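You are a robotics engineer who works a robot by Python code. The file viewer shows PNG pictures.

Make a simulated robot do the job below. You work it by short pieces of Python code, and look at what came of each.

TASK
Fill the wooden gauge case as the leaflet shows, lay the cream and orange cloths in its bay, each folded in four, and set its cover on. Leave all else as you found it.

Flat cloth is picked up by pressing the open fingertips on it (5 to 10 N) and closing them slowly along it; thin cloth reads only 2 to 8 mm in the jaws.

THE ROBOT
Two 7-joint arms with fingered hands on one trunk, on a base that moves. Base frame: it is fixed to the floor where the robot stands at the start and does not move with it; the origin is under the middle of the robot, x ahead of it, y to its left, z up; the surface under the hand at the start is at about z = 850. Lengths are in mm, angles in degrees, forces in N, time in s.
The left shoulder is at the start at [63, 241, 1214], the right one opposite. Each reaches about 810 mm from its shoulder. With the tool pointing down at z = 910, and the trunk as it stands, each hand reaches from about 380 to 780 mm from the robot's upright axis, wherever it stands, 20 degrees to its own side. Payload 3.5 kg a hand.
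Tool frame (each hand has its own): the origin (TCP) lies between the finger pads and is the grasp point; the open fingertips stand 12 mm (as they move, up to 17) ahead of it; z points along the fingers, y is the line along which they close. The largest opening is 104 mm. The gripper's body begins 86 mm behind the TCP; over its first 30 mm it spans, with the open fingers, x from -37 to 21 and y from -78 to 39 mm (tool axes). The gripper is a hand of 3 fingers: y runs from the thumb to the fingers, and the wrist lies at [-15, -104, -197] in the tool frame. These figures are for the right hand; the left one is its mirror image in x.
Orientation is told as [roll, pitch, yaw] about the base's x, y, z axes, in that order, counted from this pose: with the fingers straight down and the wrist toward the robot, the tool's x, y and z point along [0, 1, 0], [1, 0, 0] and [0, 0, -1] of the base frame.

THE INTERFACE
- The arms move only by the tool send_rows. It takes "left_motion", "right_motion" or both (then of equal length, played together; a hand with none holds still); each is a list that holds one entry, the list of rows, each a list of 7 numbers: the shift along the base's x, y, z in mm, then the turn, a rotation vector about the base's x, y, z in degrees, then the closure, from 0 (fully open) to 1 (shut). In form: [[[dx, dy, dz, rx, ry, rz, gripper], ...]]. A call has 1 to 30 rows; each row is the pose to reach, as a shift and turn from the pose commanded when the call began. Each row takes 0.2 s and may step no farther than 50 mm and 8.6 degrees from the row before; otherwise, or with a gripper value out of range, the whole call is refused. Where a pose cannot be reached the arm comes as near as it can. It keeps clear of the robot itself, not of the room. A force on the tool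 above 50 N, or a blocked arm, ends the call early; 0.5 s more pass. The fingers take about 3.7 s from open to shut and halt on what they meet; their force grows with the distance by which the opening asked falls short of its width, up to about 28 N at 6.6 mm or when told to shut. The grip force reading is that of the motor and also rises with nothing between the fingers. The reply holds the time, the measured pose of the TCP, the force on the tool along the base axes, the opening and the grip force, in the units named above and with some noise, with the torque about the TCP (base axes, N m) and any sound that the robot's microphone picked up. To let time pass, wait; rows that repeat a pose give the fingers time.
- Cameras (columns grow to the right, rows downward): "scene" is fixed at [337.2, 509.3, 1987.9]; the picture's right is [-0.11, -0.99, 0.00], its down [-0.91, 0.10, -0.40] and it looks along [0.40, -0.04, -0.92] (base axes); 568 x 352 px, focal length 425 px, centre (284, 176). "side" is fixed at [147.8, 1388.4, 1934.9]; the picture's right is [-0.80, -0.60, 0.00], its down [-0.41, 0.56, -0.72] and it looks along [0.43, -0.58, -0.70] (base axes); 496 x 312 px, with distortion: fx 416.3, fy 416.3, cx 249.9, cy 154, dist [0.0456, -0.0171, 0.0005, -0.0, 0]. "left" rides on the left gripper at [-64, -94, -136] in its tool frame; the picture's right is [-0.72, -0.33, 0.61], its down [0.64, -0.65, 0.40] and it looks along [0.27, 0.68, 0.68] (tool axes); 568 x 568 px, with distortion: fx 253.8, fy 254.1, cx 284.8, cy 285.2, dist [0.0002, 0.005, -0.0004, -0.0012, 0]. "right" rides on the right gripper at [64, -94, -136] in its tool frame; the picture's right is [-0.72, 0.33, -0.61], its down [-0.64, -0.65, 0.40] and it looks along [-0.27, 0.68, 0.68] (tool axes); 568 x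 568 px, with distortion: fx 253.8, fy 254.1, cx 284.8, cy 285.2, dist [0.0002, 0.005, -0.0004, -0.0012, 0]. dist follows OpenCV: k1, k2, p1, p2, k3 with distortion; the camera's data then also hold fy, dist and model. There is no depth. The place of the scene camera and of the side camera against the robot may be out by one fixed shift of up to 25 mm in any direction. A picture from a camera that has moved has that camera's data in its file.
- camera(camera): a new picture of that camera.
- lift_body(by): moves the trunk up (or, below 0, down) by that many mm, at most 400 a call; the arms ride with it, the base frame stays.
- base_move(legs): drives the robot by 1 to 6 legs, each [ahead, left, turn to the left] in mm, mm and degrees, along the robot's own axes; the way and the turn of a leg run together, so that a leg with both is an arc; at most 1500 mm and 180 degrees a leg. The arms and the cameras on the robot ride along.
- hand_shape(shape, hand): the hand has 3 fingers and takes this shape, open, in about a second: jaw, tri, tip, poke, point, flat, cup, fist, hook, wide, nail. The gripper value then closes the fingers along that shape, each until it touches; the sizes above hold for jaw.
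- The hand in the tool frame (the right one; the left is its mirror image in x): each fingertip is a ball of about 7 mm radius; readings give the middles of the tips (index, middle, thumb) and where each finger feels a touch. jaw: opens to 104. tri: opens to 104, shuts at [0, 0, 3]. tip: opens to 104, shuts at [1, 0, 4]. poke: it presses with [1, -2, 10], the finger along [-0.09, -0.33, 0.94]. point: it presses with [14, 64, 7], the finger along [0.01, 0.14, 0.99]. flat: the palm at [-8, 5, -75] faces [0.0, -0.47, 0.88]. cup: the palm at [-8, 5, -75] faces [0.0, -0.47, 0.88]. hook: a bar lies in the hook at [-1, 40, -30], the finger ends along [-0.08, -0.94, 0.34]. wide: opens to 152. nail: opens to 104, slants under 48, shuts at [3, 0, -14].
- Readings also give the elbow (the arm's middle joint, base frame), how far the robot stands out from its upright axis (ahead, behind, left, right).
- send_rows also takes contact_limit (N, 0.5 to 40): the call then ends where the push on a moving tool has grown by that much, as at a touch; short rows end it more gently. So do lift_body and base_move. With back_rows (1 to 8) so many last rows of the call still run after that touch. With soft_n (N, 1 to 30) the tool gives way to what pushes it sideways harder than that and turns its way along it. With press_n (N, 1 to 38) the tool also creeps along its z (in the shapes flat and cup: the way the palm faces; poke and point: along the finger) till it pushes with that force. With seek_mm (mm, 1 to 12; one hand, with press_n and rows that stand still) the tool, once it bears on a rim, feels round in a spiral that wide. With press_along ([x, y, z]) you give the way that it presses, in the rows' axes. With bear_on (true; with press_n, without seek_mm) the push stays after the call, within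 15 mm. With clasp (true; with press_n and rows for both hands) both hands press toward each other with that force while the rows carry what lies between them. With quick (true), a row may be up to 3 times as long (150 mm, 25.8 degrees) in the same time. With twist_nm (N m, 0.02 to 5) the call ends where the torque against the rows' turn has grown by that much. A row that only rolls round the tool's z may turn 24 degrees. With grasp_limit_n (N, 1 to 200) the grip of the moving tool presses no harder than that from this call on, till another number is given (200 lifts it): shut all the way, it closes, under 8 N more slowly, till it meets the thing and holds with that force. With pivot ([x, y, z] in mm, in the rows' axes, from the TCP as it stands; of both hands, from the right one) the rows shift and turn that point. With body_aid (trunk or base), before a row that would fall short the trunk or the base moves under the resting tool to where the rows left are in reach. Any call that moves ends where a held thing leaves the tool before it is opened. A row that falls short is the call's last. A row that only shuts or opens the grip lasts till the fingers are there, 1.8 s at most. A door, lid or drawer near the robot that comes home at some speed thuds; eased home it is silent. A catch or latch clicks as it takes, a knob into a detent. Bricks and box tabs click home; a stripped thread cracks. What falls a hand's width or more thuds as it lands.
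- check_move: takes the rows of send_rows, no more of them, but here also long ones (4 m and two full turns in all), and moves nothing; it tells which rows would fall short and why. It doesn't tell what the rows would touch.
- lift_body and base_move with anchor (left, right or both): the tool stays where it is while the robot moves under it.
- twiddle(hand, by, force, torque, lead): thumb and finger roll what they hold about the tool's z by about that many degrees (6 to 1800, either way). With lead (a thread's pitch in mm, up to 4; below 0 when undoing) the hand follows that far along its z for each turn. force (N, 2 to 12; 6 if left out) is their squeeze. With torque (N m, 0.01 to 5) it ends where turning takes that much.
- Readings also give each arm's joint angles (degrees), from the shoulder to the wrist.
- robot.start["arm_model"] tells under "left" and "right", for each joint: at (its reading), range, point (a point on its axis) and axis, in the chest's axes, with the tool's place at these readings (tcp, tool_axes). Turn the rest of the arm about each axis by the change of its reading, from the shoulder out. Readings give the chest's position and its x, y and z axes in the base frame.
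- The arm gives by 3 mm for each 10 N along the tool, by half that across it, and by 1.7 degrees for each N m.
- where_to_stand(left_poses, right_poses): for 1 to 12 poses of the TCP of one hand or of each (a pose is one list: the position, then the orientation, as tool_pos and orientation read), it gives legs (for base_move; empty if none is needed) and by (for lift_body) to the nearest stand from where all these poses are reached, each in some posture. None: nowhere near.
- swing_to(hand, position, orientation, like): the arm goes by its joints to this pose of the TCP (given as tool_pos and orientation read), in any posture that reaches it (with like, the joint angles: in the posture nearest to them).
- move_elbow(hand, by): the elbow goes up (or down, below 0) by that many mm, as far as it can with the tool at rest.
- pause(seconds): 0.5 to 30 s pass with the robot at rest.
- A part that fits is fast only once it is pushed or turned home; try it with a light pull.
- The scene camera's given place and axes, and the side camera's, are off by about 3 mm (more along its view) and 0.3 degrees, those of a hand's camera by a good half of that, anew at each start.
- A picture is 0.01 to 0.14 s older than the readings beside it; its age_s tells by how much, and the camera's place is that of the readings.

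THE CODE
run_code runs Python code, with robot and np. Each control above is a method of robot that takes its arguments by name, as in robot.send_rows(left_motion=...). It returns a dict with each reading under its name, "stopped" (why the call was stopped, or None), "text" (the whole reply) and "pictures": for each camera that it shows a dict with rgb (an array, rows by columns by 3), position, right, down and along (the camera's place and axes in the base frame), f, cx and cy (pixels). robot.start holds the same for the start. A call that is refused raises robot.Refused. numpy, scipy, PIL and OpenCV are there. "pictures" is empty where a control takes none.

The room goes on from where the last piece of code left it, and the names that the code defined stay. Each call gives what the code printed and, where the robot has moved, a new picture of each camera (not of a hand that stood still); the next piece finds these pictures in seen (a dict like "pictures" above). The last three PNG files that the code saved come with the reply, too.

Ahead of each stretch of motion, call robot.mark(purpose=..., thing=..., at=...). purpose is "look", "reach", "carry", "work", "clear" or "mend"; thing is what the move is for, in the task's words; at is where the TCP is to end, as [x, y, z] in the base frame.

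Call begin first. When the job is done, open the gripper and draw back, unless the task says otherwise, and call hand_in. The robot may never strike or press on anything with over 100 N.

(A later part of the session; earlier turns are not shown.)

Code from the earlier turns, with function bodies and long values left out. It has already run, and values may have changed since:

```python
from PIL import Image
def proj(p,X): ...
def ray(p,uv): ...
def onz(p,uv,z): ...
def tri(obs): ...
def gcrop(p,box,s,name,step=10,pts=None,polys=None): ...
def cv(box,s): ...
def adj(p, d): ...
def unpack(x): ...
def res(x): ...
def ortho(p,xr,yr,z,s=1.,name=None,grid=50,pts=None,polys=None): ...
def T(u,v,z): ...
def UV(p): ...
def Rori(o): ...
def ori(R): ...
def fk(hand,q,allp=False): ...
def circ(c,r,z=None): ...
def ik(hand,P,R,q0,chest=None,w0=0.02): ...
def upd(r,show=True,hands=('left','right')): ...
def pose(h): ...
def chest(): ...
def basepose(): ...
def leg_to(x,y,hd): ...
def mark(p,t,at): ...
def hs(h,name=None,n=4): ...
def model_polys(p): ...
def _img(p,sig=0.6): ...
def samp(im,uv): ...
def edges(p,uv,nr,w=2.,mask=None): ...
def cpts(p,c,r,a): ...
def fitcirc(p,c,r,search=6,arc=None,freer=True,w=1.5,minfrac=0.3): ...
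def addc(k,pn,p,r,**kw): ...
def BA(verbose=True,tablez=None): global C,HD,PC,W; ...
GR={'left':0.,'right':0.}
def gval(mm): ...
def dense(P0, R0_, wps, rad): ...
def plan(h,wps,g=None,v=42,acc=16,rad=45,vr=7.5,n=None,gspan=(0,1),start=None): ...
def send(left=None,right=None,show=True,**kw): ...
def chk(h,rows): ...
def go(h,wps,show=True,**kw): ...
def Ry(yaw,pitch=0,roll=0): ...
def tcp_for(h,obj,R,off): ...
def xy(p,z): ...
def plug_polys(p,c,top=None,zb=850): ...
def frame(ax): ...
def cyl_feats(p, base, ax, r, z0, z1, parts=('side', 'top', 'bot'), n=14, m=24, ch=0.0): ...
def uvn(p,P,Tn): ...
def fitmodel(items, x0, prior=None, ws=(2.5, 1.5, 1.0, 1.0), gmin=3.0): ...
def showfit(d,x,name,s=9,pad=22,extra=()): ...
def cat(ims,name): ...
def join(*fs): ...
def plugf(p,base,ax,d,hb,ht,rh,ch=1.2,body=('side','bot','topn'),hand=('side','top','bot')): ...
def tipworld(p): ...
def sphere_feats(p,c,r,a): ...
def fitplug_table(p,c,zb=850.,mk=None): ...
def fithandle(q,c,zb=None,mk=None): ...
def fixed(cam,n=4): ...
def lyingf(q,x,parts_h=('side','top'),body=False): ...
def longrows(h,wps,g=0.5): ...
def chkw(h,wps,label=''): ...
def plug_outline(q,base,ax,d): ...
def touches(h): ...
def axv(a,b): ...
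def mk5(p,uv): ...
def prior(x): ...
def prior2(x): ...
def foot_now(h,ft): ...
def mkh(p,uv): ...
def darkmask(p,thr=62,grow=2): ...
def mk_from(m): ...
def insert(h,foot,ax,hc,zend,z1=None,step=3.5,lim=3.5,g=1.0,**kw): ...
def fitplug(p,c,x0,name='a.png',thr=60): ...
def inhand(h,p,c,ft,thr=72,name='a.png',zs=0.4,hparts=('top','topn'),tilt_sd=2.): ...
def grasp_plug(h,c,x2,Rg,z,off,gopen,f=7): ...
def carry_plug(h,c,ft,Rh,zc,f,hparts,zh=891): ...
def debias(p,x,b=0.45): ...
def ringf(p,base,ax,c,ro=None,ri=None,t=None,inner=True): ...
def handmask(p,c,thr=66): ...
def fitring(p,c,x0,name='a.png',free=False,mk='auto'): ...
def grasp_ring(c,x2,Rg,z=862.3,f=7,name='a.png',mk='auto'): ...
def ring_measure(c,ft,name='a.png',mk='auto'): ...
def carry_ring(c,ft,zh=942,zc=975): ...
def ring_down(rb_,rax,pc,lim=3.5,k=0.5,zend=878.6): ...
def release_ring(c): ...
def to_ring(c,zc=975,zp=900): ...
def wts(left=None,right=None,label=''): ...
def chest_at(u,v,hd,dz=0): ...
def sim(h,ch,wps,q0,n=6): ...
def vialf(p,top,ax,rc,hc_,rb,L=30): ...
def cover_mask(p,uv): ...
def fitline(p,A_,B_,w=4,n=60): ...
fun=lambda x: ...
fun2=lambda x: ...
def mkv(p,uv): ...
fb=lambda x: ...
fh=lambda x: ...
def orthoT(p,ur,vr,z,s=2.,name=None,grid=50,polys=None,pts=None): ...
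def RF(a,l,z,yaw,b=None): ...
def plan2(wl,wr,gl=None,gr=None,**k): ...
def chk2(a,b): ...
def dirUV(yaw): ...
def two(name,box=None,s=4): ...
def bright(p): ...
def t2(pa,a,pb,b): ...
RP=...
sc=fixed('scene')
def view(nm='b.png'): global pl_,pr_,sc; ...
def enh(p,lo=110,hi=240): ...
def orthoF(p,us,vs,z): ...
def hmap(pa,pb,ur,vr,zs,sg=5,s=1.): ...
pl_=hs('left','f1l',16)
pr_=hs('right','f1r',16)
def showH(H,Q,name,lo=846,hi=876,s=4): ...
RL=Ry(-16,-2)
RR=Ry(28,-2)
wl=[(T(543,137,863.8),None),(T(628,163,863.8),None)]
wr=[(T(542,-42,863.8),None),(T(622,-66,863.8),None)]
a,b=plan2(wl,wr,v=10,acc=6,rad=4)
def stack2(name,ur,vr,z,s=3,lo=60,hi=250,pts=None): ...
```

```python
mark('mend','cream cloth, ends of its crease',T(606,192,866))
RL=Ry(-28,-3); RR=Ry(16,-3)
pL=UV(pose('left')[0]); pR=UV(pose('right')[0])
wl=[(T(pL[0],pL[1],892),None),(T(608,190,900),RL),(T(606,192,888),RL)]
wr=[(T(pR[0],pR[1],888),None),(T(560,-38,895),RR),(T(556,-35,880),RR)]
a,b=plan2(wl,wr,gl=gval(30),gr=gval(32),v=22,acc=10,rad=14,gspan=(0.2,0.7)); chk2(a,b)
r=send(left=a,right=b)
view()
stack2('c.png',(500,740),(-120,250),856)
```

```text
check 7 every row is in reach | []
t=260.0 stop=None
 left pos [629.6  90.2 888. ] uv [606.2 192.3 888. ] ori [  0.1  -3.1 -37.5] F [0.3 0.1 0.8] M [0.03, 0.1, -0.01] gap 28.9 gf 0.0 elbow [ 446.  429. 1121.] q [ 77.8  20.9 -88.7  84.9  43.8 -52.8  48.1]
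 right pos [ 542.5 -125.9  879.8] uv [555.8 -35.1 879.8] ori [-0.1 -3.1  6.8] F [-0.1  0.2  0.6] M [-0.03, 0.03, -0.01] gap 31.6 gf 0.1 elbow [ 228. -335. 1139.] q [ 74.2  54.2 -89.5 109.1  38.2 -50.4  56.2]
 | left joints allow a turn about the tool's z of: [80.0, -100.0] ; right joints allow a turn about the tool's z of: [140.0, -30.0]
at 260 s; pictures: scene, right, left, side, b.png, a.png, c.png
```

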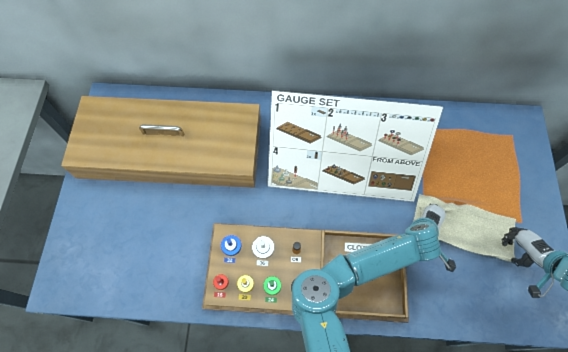

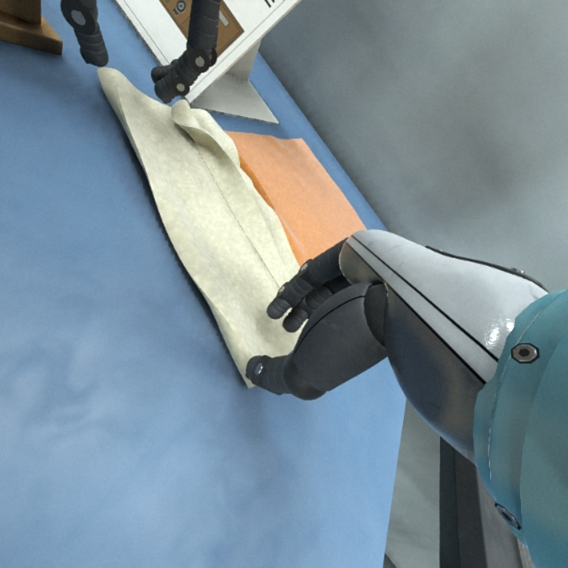

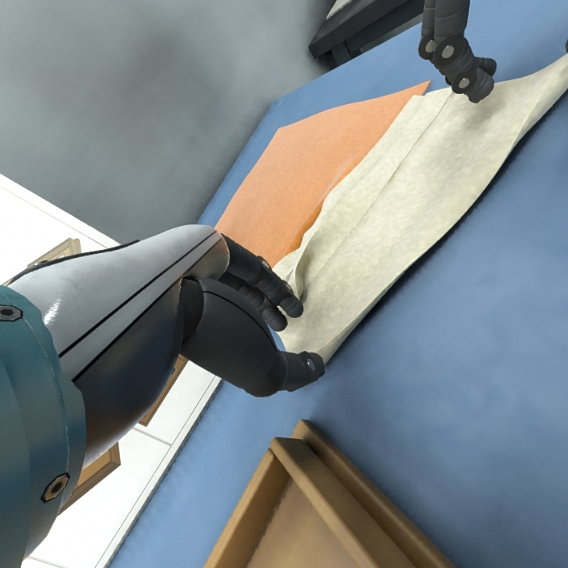

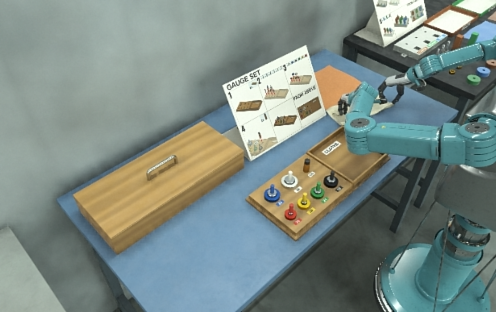

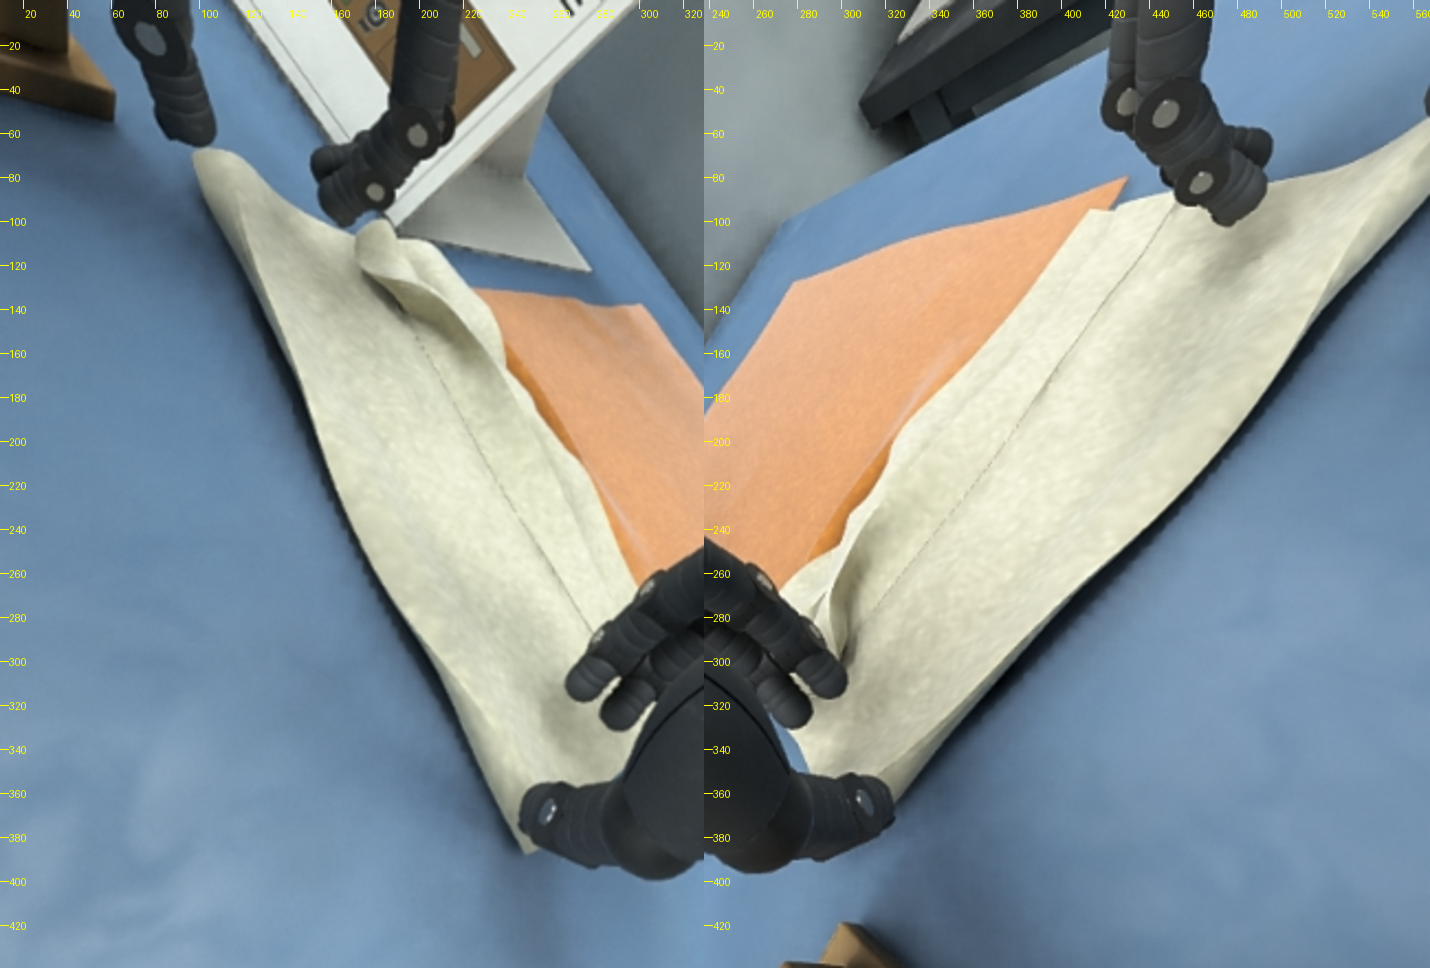

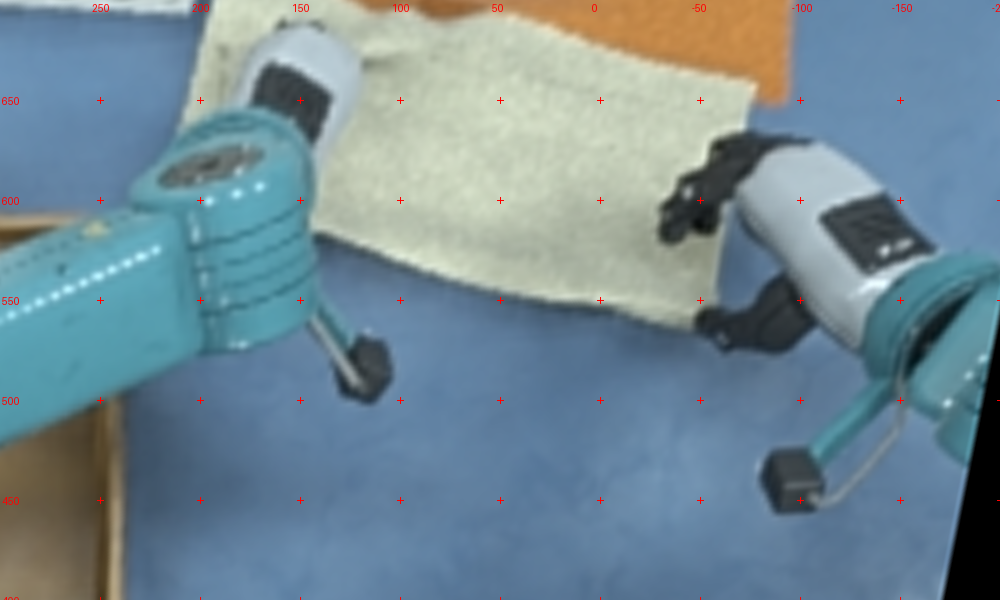

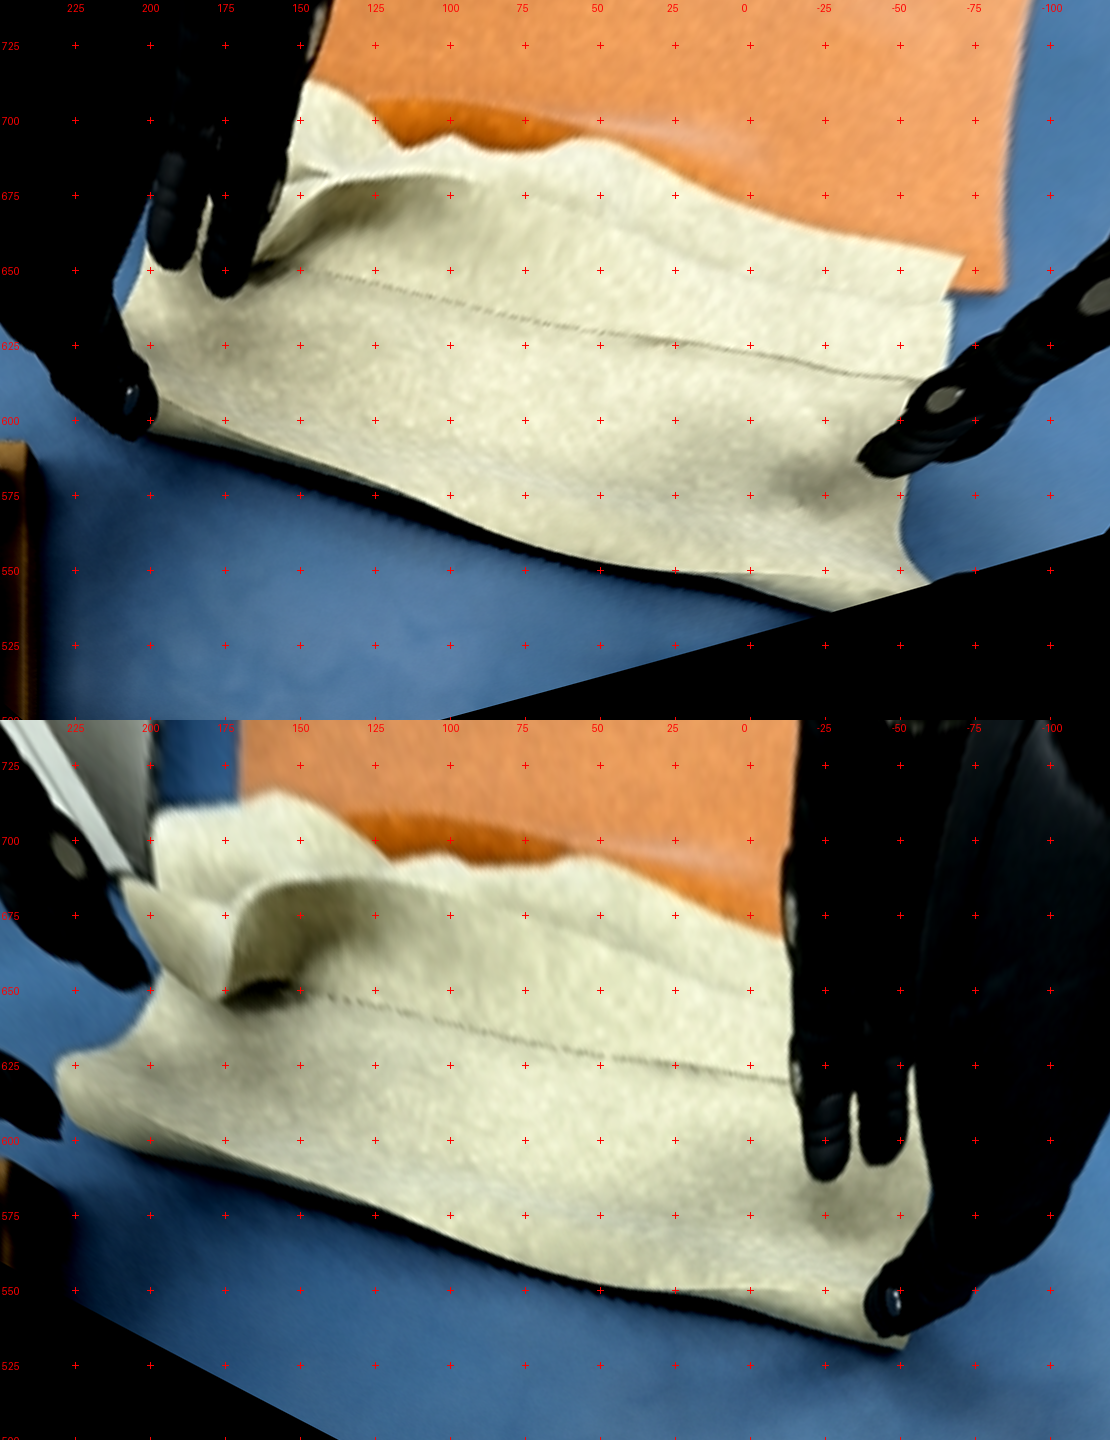

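```python
wl=[(T(605,193,865.5),None)]; wr=[(T(549,-34,873),None),(T(548,-34,863.5),None)]
a,b=plan2(wl,wr,v=10,acc=6,rad=4)
n=8
for k in range(1,n+4):
    f=min(1,k/n); a.append(a[-1][:6]+[GR['left']+(1-GR['left'])*f]); b.append(b[-1][:6]+[GR['right']+(1-GR['right'])*f])
r=send(left=a,right=b,grasp_limit_n=20)
print(r['left_fingertips'], r['right_fingertips'])
view()
```

```text
t=263.5 stop=stopped in row 10 (left hand): the held thing left the tool; the commanded pose is now the measured one
 left pos [628.4  91.3 865.6] uv [604.9 193.2 865.6] ori [  0.1  -3.1 -37.4] F [0.4 0.2 0.7] M [0.03, 0.09, -0.01] gap 6.8 gf 0.0 elbow [ 443.  427. 1113.] q [ 76.3  20.4 -90.5  83.   41.9 -50.1  49.3]
 right pos [ 535.  -123.6  863.1] uv [548.  -34.1 863.1] ori [-0.1 -3.1  6.8] F [0.  0.  0.4] M [0.0, 0.01, -0.01] gap 11.6 gf 15.7 elbow [ 226. -335. 1134.] q [ 72.9  54.1 -91.3 109.2  34.8 -49.   58.8]
 | left_mean force: [0.39, 0.08, 1.03] ; right_mean force: [-0.31, 0.18, 0.49] ; left joints allow a turn about the tool's z of: [70.0, -100.0] ; right joints allow a turn about the tool's z of: [140.0, -30.0] ; stopped in row 10 (left hand): the held thing left the tool; the commanded pose is now the measured one
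[[-6.7, 10.8, 3.9], [11.2, 10.9, 3.8], [0.4, -11.9, 3.1]] [[6.1, 8.1, 2.2], [-10.7, 10.7, 1.6], [0.5, -5.9, 1.1]]
at 264 s; pictures: scene, right, left, side, b.png, a.png
```

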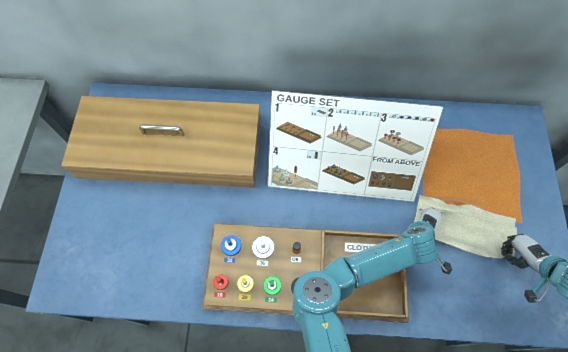

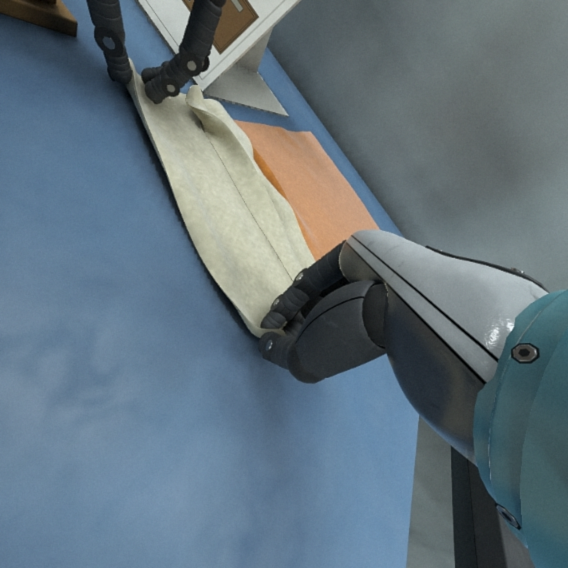

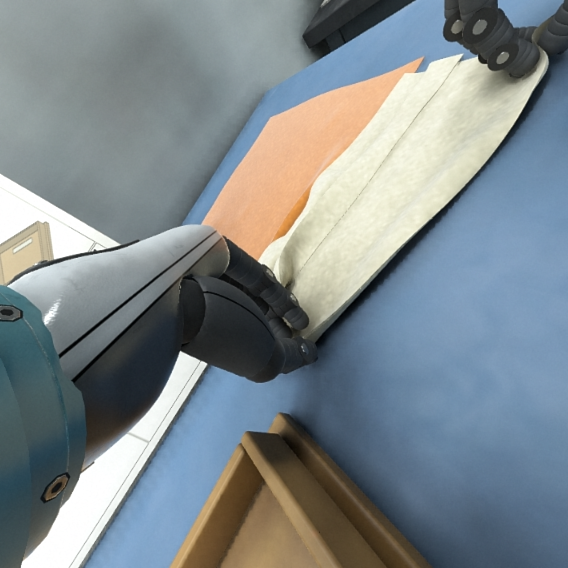

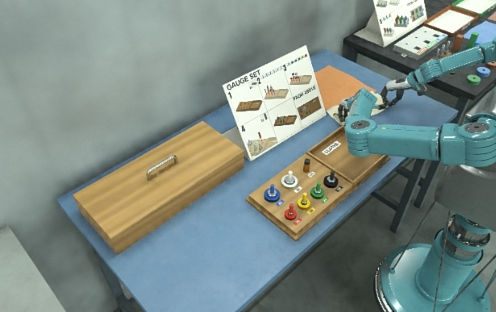

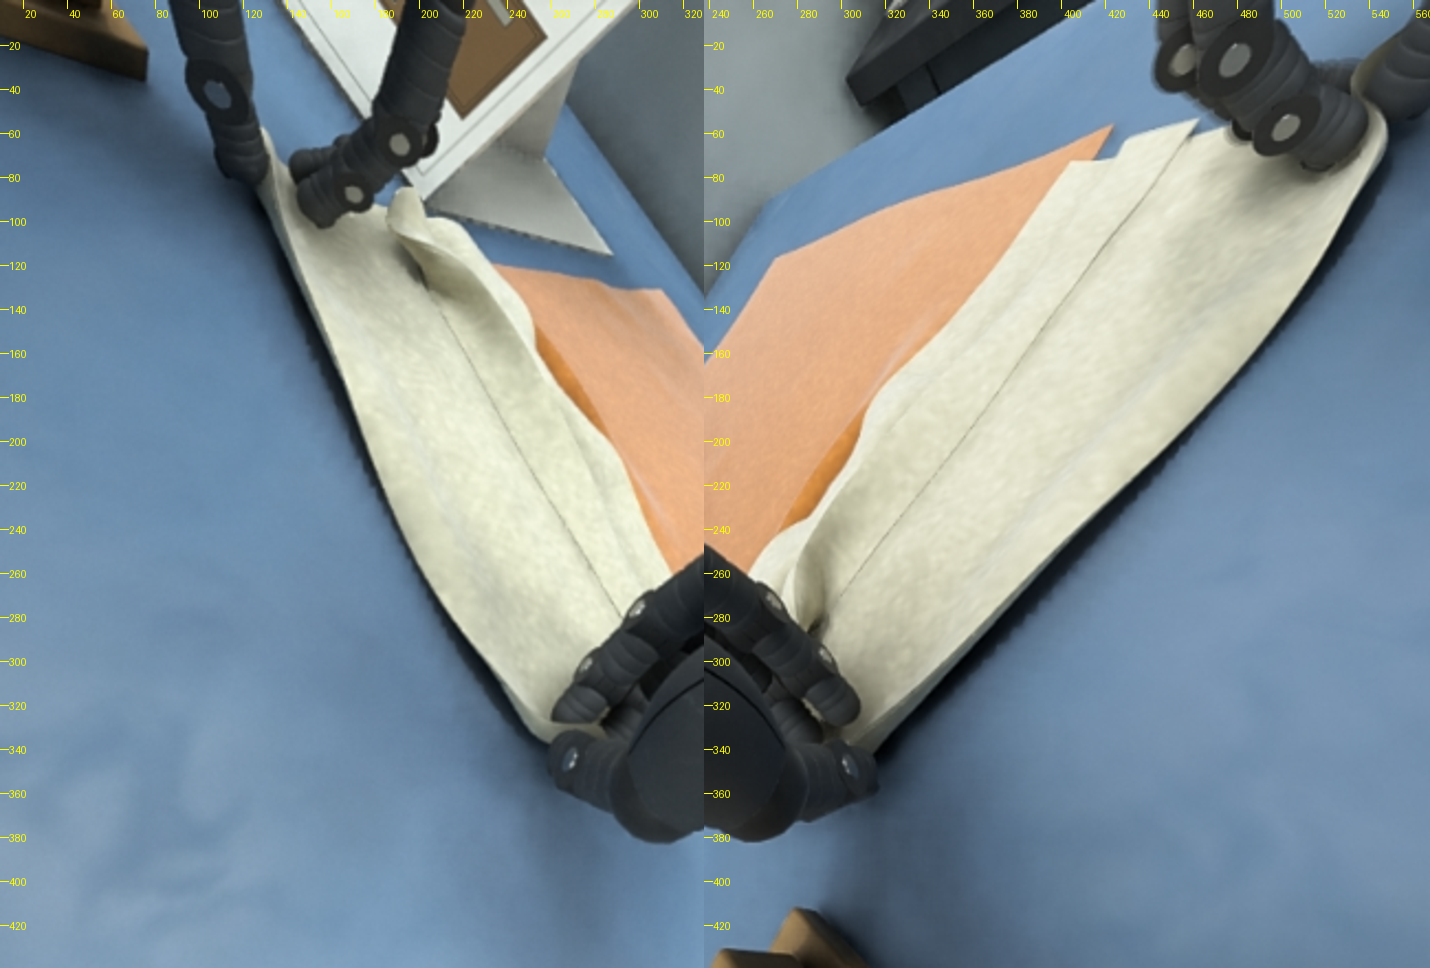

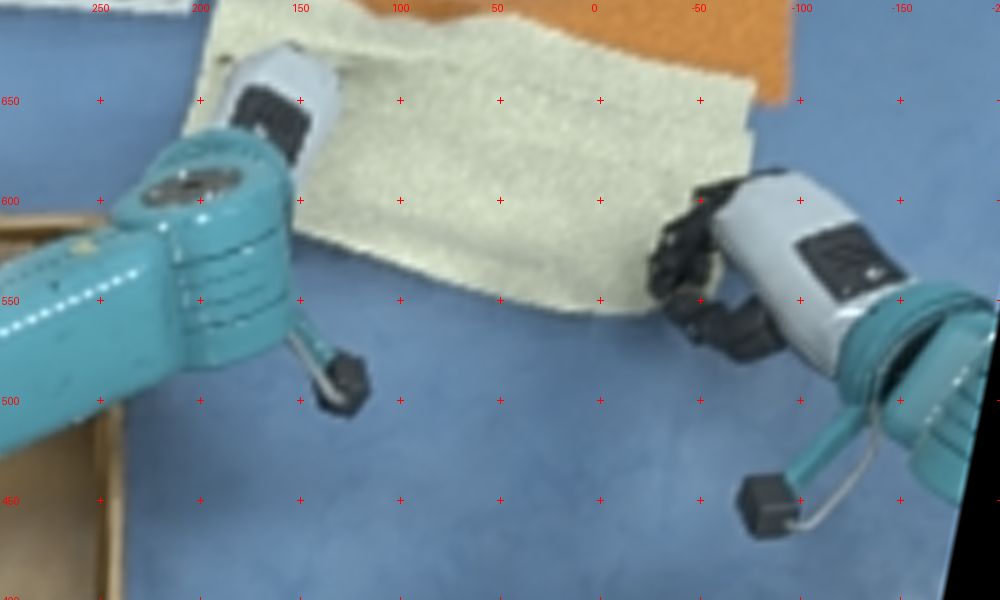

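```python
rows=[[0,0,0,0,0,0,1.0]]*3
r=send(left=rows,right=rows,grasp_limit_n=20)
print(r['left_fingertips'], r['right_fingertips'])
pl_,pr_=two('a.png')
cat([gcrop(pr_,(70,20,230,150),5,None,20),gcrop(pl_,(408,0,568,130),5,None,20)],'b.png')
```

```text
t=265.6 stop=None
 left pos [628.3  91.3 865.7] uv [604.8 193.2 865.7] ori [  0.1  -3.1 -37.4] F [0.5 0.4 1.2] M [0.0, 0.14, -0.06] gap 0.0 gf 19.8 elbow [ 443.  427. 1113.] q [ 76.3  20.4 -90.5  83.1  41.9 -50.1  49.2]
 right pos [ 534.9 -123.5  863.2] uv [547.9 -34.  863.2] ori [-0.1 -3.   6.9] F [-0.3  0.1  1. ] M [-0.01, -0.02, -0.03] gap 2.0 gf 20.3 elbow [ 226. -335. 1134.] q [ 72.9  54.1 -91.3 109.2  34.9 -49.   58.7]
 | left_mean force: [0.4, 0.24, 1.37] ; right_mean force: [-0.14, 0.28, 0.89] ; left joints allow a turn about the tool's z of: [70.0, -100.0] ; right joints allow a turn about the tool's z of: [140.0, -30.0]
[[-5.6, 5.5, 4.9], [11.8, 0.1, 3.8], [0.1, -7.5, 3.8]] [[8.1, 6.6, 2.4], [-10.2, 5.3, 1.6], [0.9, -3.5, 1.5]]
at 266 s; pictures: scene, right, left, side, a.png, b.png
```

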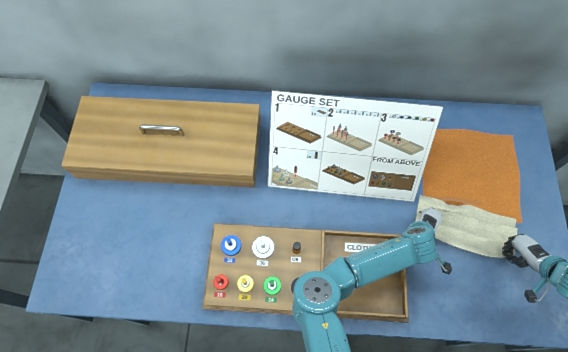

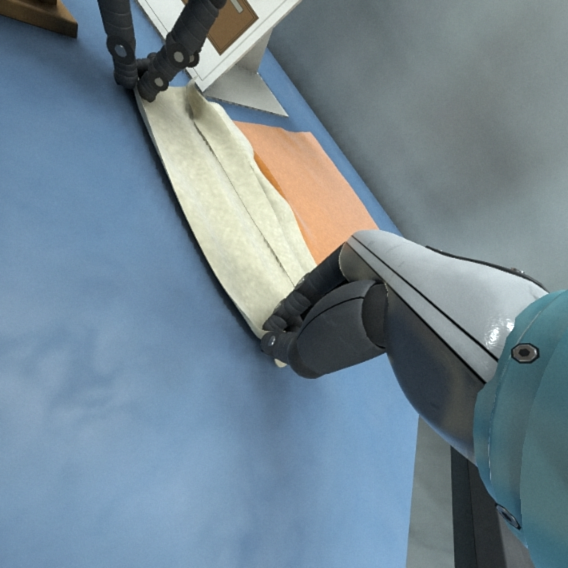

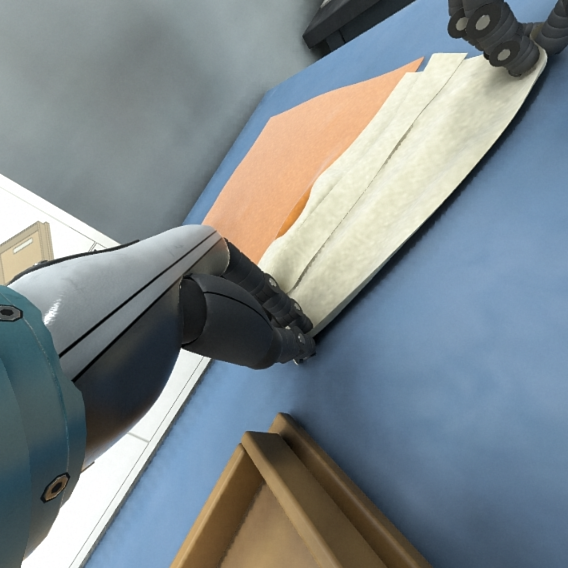

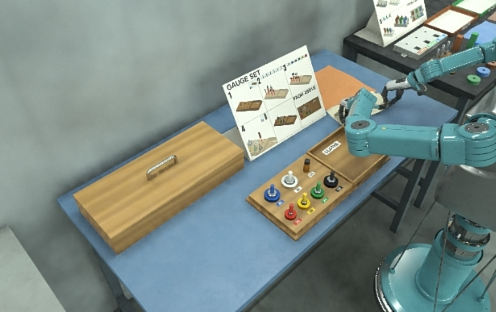

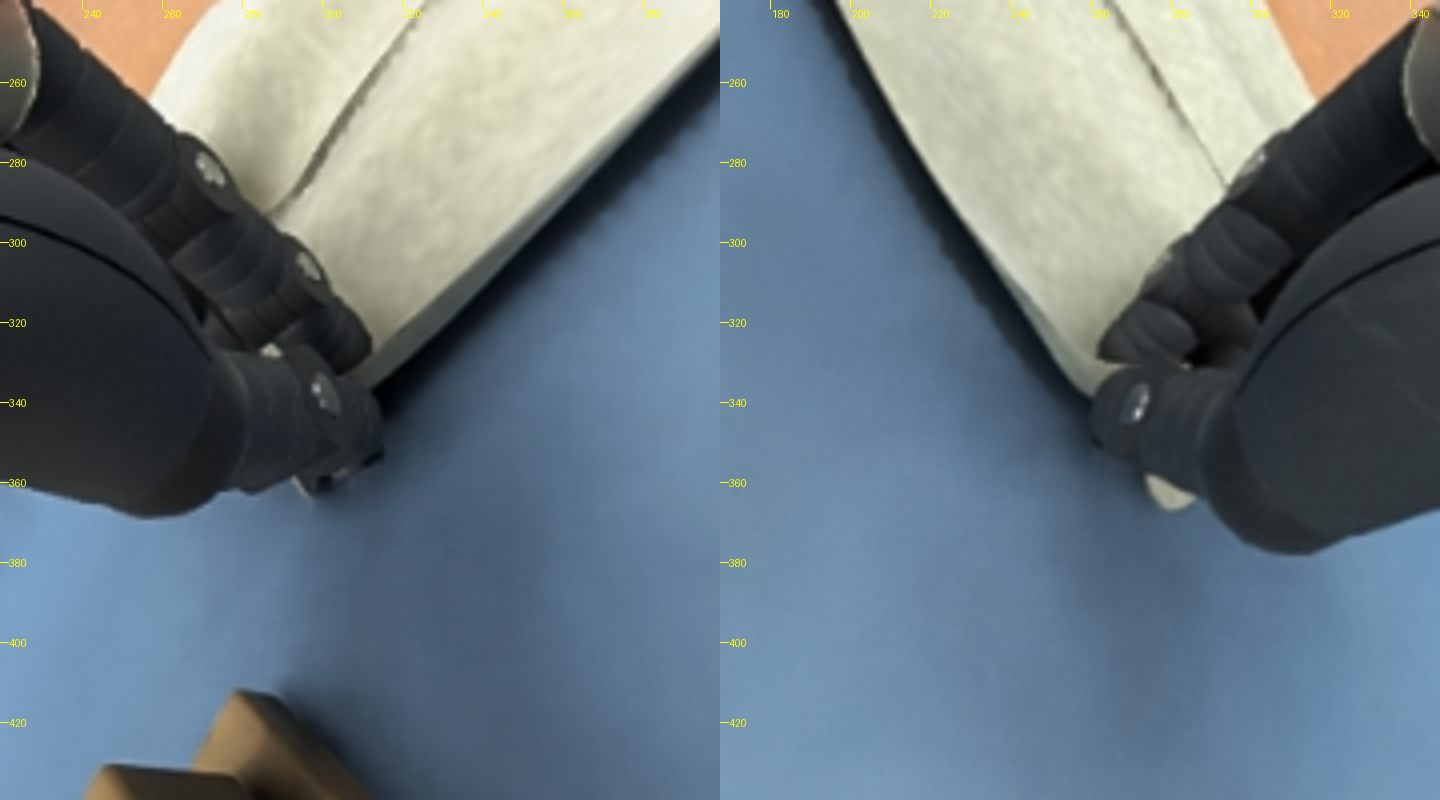

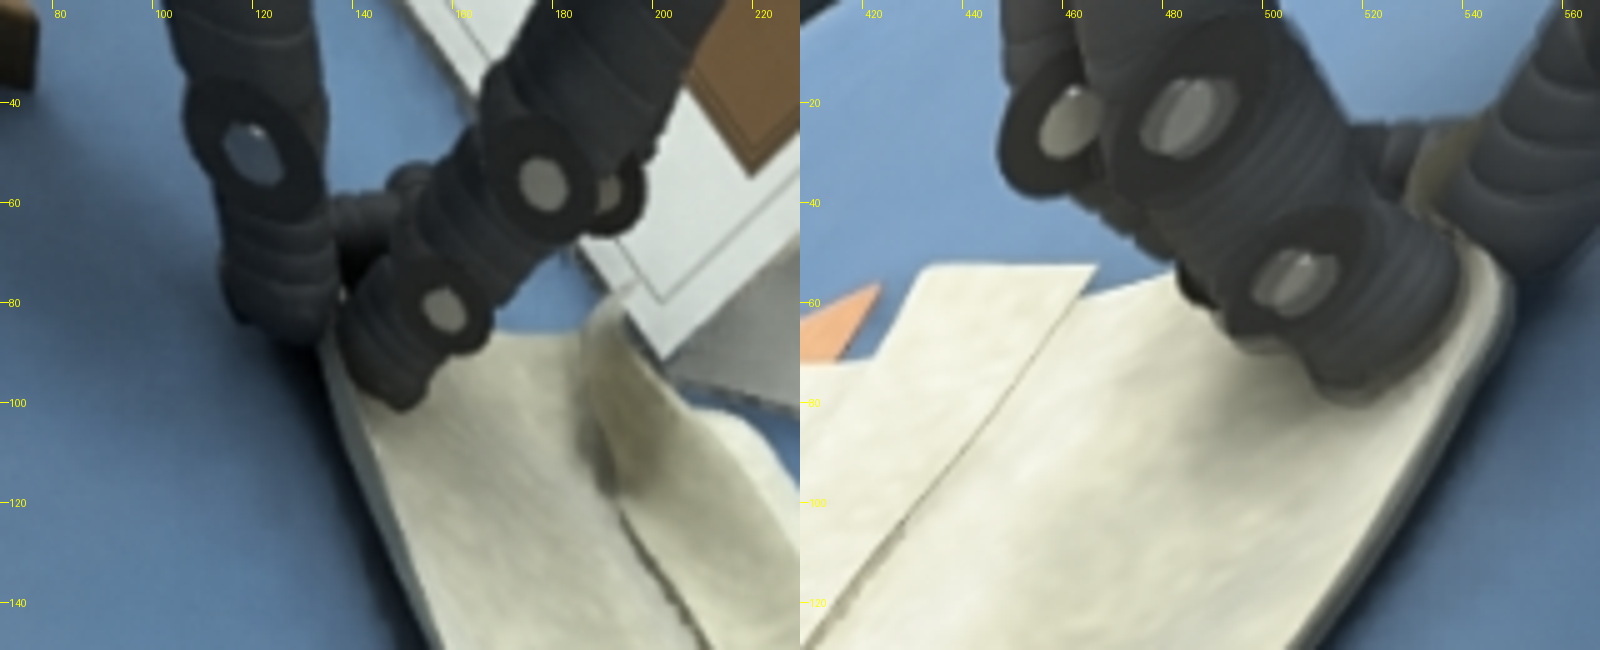

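```python
mark('mend','cream cloth, lift by its crease',T(510,167,1030))
wl=[(T(601,192.5,880),None),(T(578,186,905),None)]; wr=[(T(546,-35,878),None),(T(533,-44,903),None)]
a,b=plan2(wl,wr,gl=1,gr=1,v=14,acc=8,rad=10)
r=send(left=a,right=b)
view()
```

```text
t=267.4 stop=None
 left pos [600.7  89.  905.3] uv [577.9 186.4 905.3] ori [  0.1  -3.1 -37.4] F [-0.1  0.   0.5] M [0.02, 0.02, 0.01] gap 0.0 gf 20.1 elbow [ 446.  439. 1127.] q [ 78.7  22.9 -88.5  93.7  41.7 -58.2  53.4]
 right pos [ 518.2 -131.   902.8] uv [532.7 -44.1 902.8] ori [-0.1 -3.1  6.9] F [ 0.   0.8 -0.2] M [-0.09, -0.02, -0.03] gap 1.0 gf 19.4 elbow [ 209. -349. 1153.] q [ 76.2  59.2 -89.4 116.5  39.4 -52.9  56.8]
 | left joints allow a turn about the tool's z of: [90.0, -120.0] ; right joints allow a turn about the tool's z of: [130.0, -200.0]
at 268 s; pictures: scene, right, left, side, b.png, a.png
```

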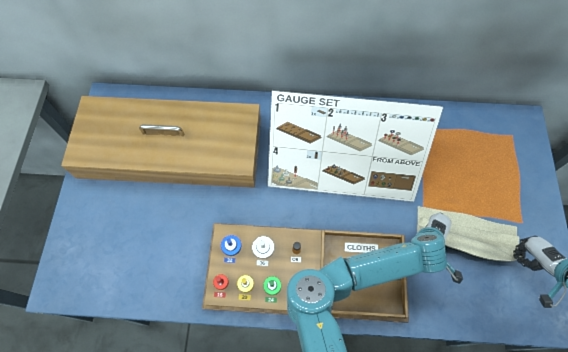

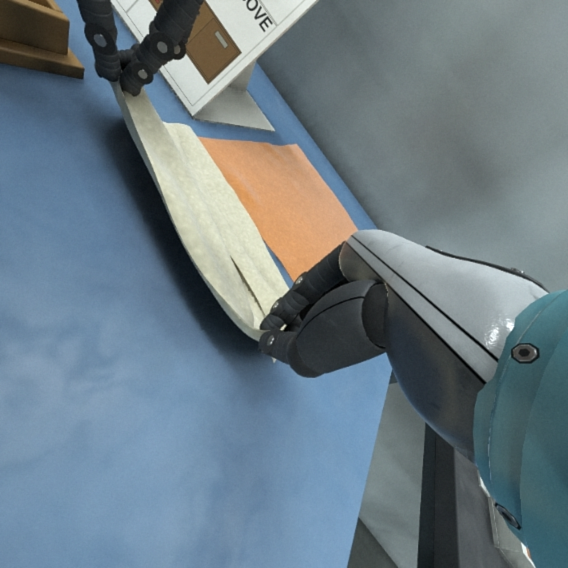

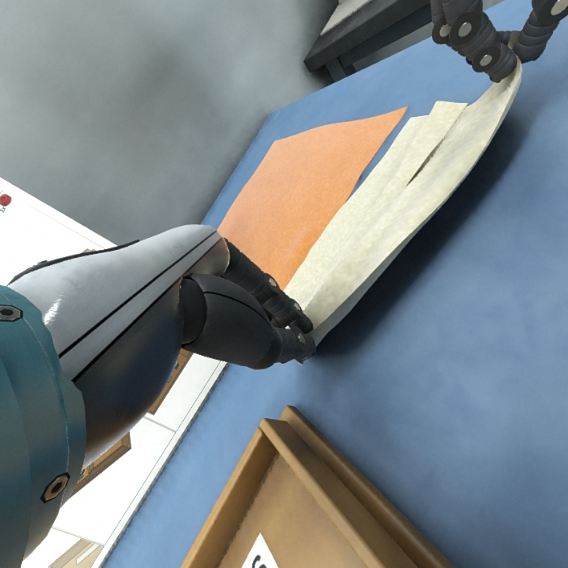

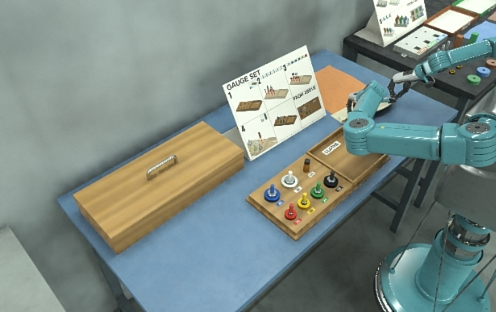

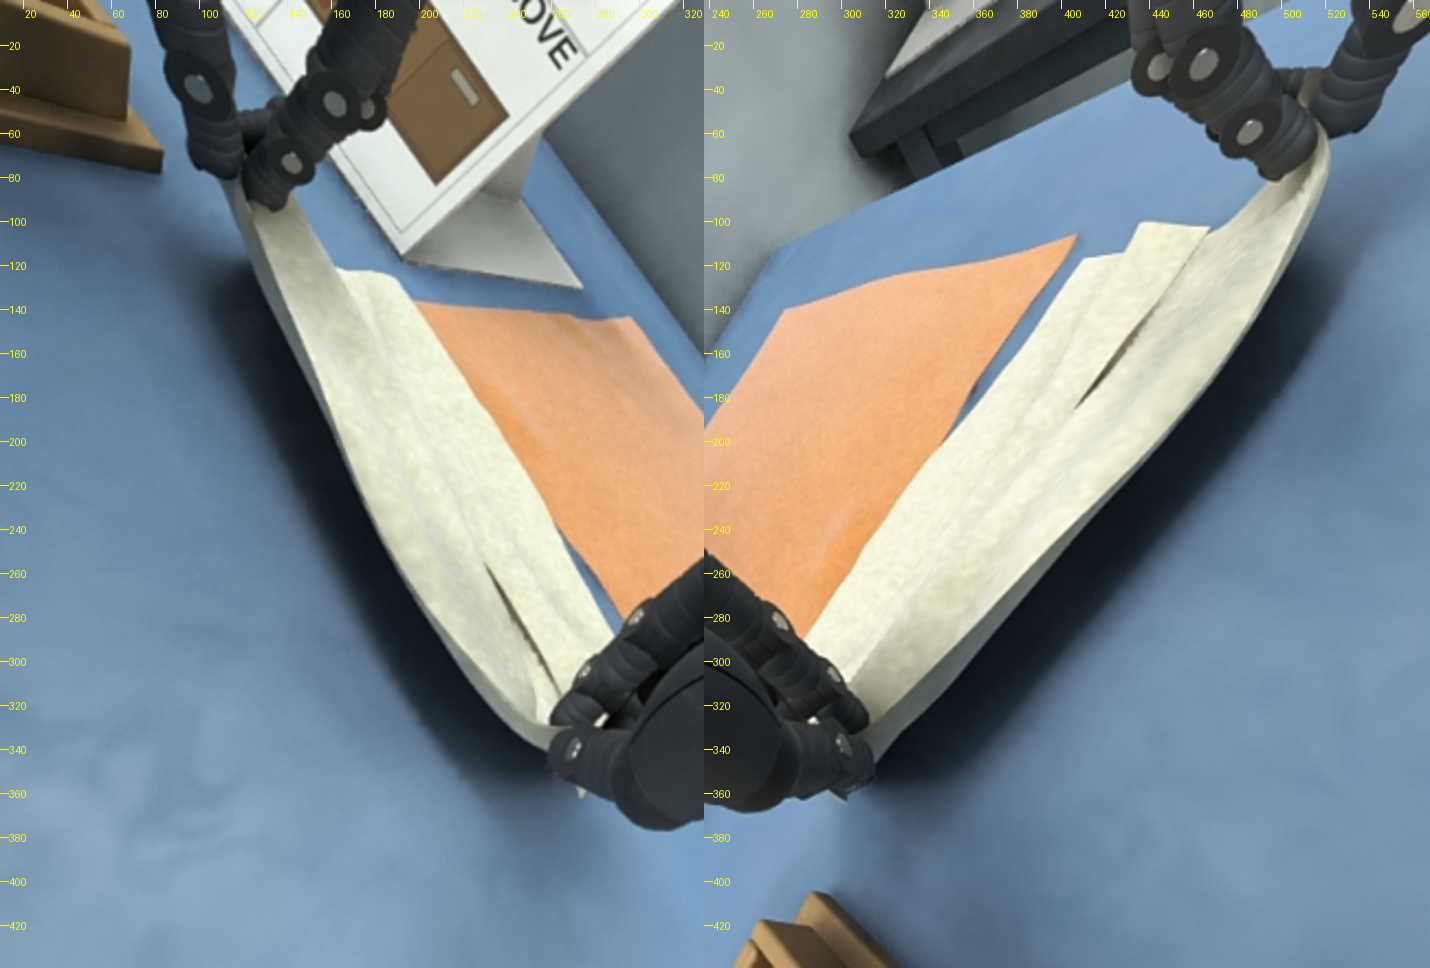

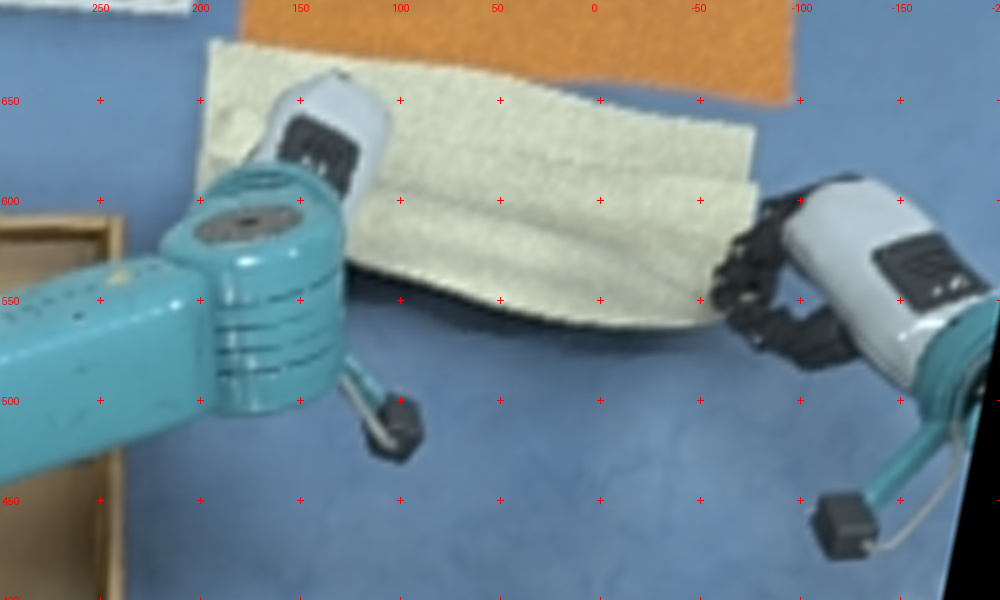

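```python
def chkb(wl,wr,label=''):
    r=robot.check_move(left_motion=[longrows('left',wl)],right_motion=[longrows('right',wr)]); print(label,'->',r['text'].replace('\n',' | ')[:420])
for u0 in (405,440,470):
  for vm in (50,):
    for yaw in (60,75,90):
      for mode in ('Lnear','Lfar'):
        un,uf=u0+15,u0+127
        ul,ur=(un,uf) if mode=='Lnear' else (uf,un)
        wl=[(T(560,167,1030),Ry(-15)),(T(u0+5,167,875),Ry(-15)),(T(ul,vm+60,910),Ry(-yaw)),(T(ul,vm,862),Ry(-yaw)),(T(ul,vm,1030),Ry(-yaw)),(T(ul,vm+120,1030),Ry(-yaw))]
        wr=[(T(560,-67,1030),Ry(30)),(T(u0+5,-67,875),Ry(30)),(T(ur,vm-60,910),Ry(yaw)),(T(ur,vm,862),Ry(yaw)),(T(ur,vm,1030),Ry(yaw)),(T(ur,vm+120,1030),Ry(yaw))]
        chkb(wl,wr,'%d %d %d %s'%(u0,vm,yaw,mode))
```

```text
405 50 60 Lnear -> every row is in reach | left fingertips at the last pose, as now bent (base frame): [[438.0, 92.0, 1025.0], [453.0, 102.0, 1027.0], [440.0, 106.0, 1026.0]] | right fingertips at the last pose, as now bent (base frame): [[554.0, 89.0, 1026.0], [565.0, 77.0, 1028.0], [551.0, 77.0, 1029.0]]
405 50 60 Lfar -> every row is in reach | left fingertips at the last pose, as now bent (base frame): [[549.0, 73.0, 1025.0], [563.0, 84.0, 1027.0], [550.0, 87.0, 1026.0]] | right fingertips at the last pose, as now bent (base frame): [[443.0, 107.0, 1026.0], [454.0, 96.0, 1028.0], [440.0, 96.0, 1029.0]]
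405 50 75 Lnear -> every row is in reach | left fingertips at the last pose, as now bent (base frame): [[437.0, 93.0, 1025.0], [453.0, 99.0, 1027.0], [442.0, 106.0, 1026.0]] | right fingertips at the last pose, as now bent (base frame): [[551.0, 89.0, 1026.0], [565.0, 80.0, 1028.0], [551.0, 77.0, 1029.0]]
405 50 75 Lfar -> every row is in reach | left fingertips at the last pose, as now bent (base frame): [[547.0, 74.0, 1025.0], [564.0, 81.0, 1027.0], [552.0, 88.0, 1026.0]] | right fingertips at the last pose, as now bent (base frame): [[441.0, 107.0, 1026.0], [455.0, 99.0, 1028.0], [441.0, 95.0, 1029.0]]
405 50 90 Lnear -> every row is in reach | left fingertips at the last pose, as now bent (base frame): [[436.0, 94.0, 1025.0], [453.0, 97.0, 1027.0], [444.0, 106.0, 1026.0]] | right fingertips at the last pose, as now bent (base frame): [[549.0, 88.0, 1026.0], [565.0, 83.0, 1028.0], [552.0, 76.0, 1029.0]]
405 50 90 Lfar -> every row is in reach | left fingertips at the last pose, as now bent (base frame): [[546.0, 76.0, 1025.0], [564.0, 78.0, 1027.0], [554.0, 88.0, 1026.0]] | right fingertips at the last pose, as now bent (base frame): [[439.0, 106.0, 1026.0], [454.0, 102.0, 1028.0], [442.0, 95.0, 1029.0]]
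440 50 60 Lnear -> every row is in reach | left fingertips at the last pose, as now bent (base frame): [[473.0, 86.0, 1025.0], [487.0, 96.0, 1027.0], [474.0, 100.0, 1026.0]] | right fingertips at the last pose, as now bent (base frame): [[588.0, 83.0, 1026.0], [599.0, 71.0, 1028.0], [585.0, 71.0, 1029.0]]
440 50 60 Lfar -> every row is in reach | left fingertips at the last pose, as now bent (base frame): [[583.0, 67.0, 1025.0], [598.0, 78.0, 1027.0], [585.0, 82.0, 1026.0]] | right fingertips at the last pose, as now bent (base frame): [[478.0, 102.0, 1026.0], [489.0, 90.0, 1028.0], [475.0, 90.0, 1029.0]]
440 50 75 Lnear -> every row is in reach | left fingertips at the last pose, as now bent (base frame): [[471.0, 87.0, 1025.0], [488.0, 94.0, 1027.0], [476.0, 101.0, 1026.0]] | right fingertips at the last pose, as now bent (base frame): [[586.0, 83.0, 1026.0], [600.0, 75.0, 1028.0], [586.0, 71.0, 1029.0]]
440 50 75 Lfar -> every row is in reach | left fingertips at the last pose, as now bent (base frame): [[582.0, 69.0, 1025.0], [598.0, 75.0, 1027.0], [587.0, 82.0, 1026.0]] | right fingertips at the last pose, as now bent (base frame): [[475.0, 101.0, 1026.0], [489.0, 93.0, 1028.0], [475.0, 89.0, 1029.0]]
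440 50 90 Lnear -> every row is in reach | left fingertips at the last pose, as now bent (base frame): [[470.0, 89.0, 1025.0], [488.0, 91.0, 1027.0], [478.0, 101.0, 1026.0]] | right fingertips at the last pose, as now bent (base frame): [[584.0, 82.0, 1026.0], [599.0, 78.0, 1028.0], [587.0, 71.0, 1029.0]]
440 50 90 Lfar -> every row is in reach | left fingertips at the last pose, as now bent (base frame): [[581.0, 70.0, 1025.0], [598.0, 72.0, 1027.0], [589.0, 82.0, 1026.0]] | right fingertips at the last pose, as now bent (base frame): [[473.0, 101.0, 1026.0], [489.0, 96.0, 1028.0], [476.0, 89.0, 1029.0]]
470 50 60 Lnear -> every row is in reach | left fingertips at the last pose, as now bent (base frame): [[503.0, 81.0, 1025.0], [517.0, 92.0, 1027.0], [504.0, 95.0, 1026.0]] | right fingertips at the last pose, as now bent (base frame): [[618.0, 78.0, 1026.0], [629.0, 67.0, 1028.0], [615.0, 67.0, 1029.0]]
470 50 60 Lfar -> every row is in reach | left fingertips at the last pose, as now bent (base frame): [[613.0, 63.0, 1025.0], [627.0, 73.0, 1027.0], [614.0, 77.0, 1026.0]] | right fingertips at the last pose, as now bent (base frame): [[507.0, 97.0, 1026.0], [518.0, 85.0, 1028.0], [504.0, 85.0, 1029.0]]
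470 50 75 Lnear -> every row is in reach | left fingertips at the last pose, as now bent (base frame): [[501.0, 82.0, 1025.0], [517.0, 89.0, 1027.0], [506.0, 96.0, 1026.0]] | right fingertips at the last pose, as now bent (base frame): [[616.0, 78.0, 1026.0], [629.0, 70.0, 1028.0], [616.0, 66.0, 1029.0]]
470 50 75 Lfar -> every row is in reach | left fingertips at the last pose, as now bent (base frame): [[611.0, 64.0, 1025.0], [628.0, 70.0, 1027.0], [616.0, 77.0, 1026.0]] | right fingertips at the last pose, as now bent (base frame): [[505.0, 97.0, 1026.0], [519.0, 88.0, 1028.0], [505.0, 84.0, 1029.0]]
470 50 90 Lnear -> every row is in reach | left fingertips at the last pose, as now bent (base frame): [[500.0, 84.0, 1025.0], [517.0, 86.0, 1027.0], [508.0, 96.0, 1026.0]] | right fingertips at the last pose, as now bent (base frame): [[613.0, 77.0, 1026.0], [629.0, 73.0, 1028.0], [617.0, 66.0, 1029.0]]
470 50 90 Lfar -> left hand would fall short: row 4, 5 (row 4: the arm is stretched; short by 39.0 mm and 0.0 degrees; another posture of the arm reaches the last pose; with body_aid the robot looks for a place from which the rows are in reach) | left fingertips at the last pose, as now bent (base frame): [[610.0, 65.0, 1025.0], [628.0, 68.0, 1027.0], [618.0, 77.0, 1026.0]] | right fingertips at the last pose, as now bent (base frame)
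at 268 s; pictures: scene, side
```

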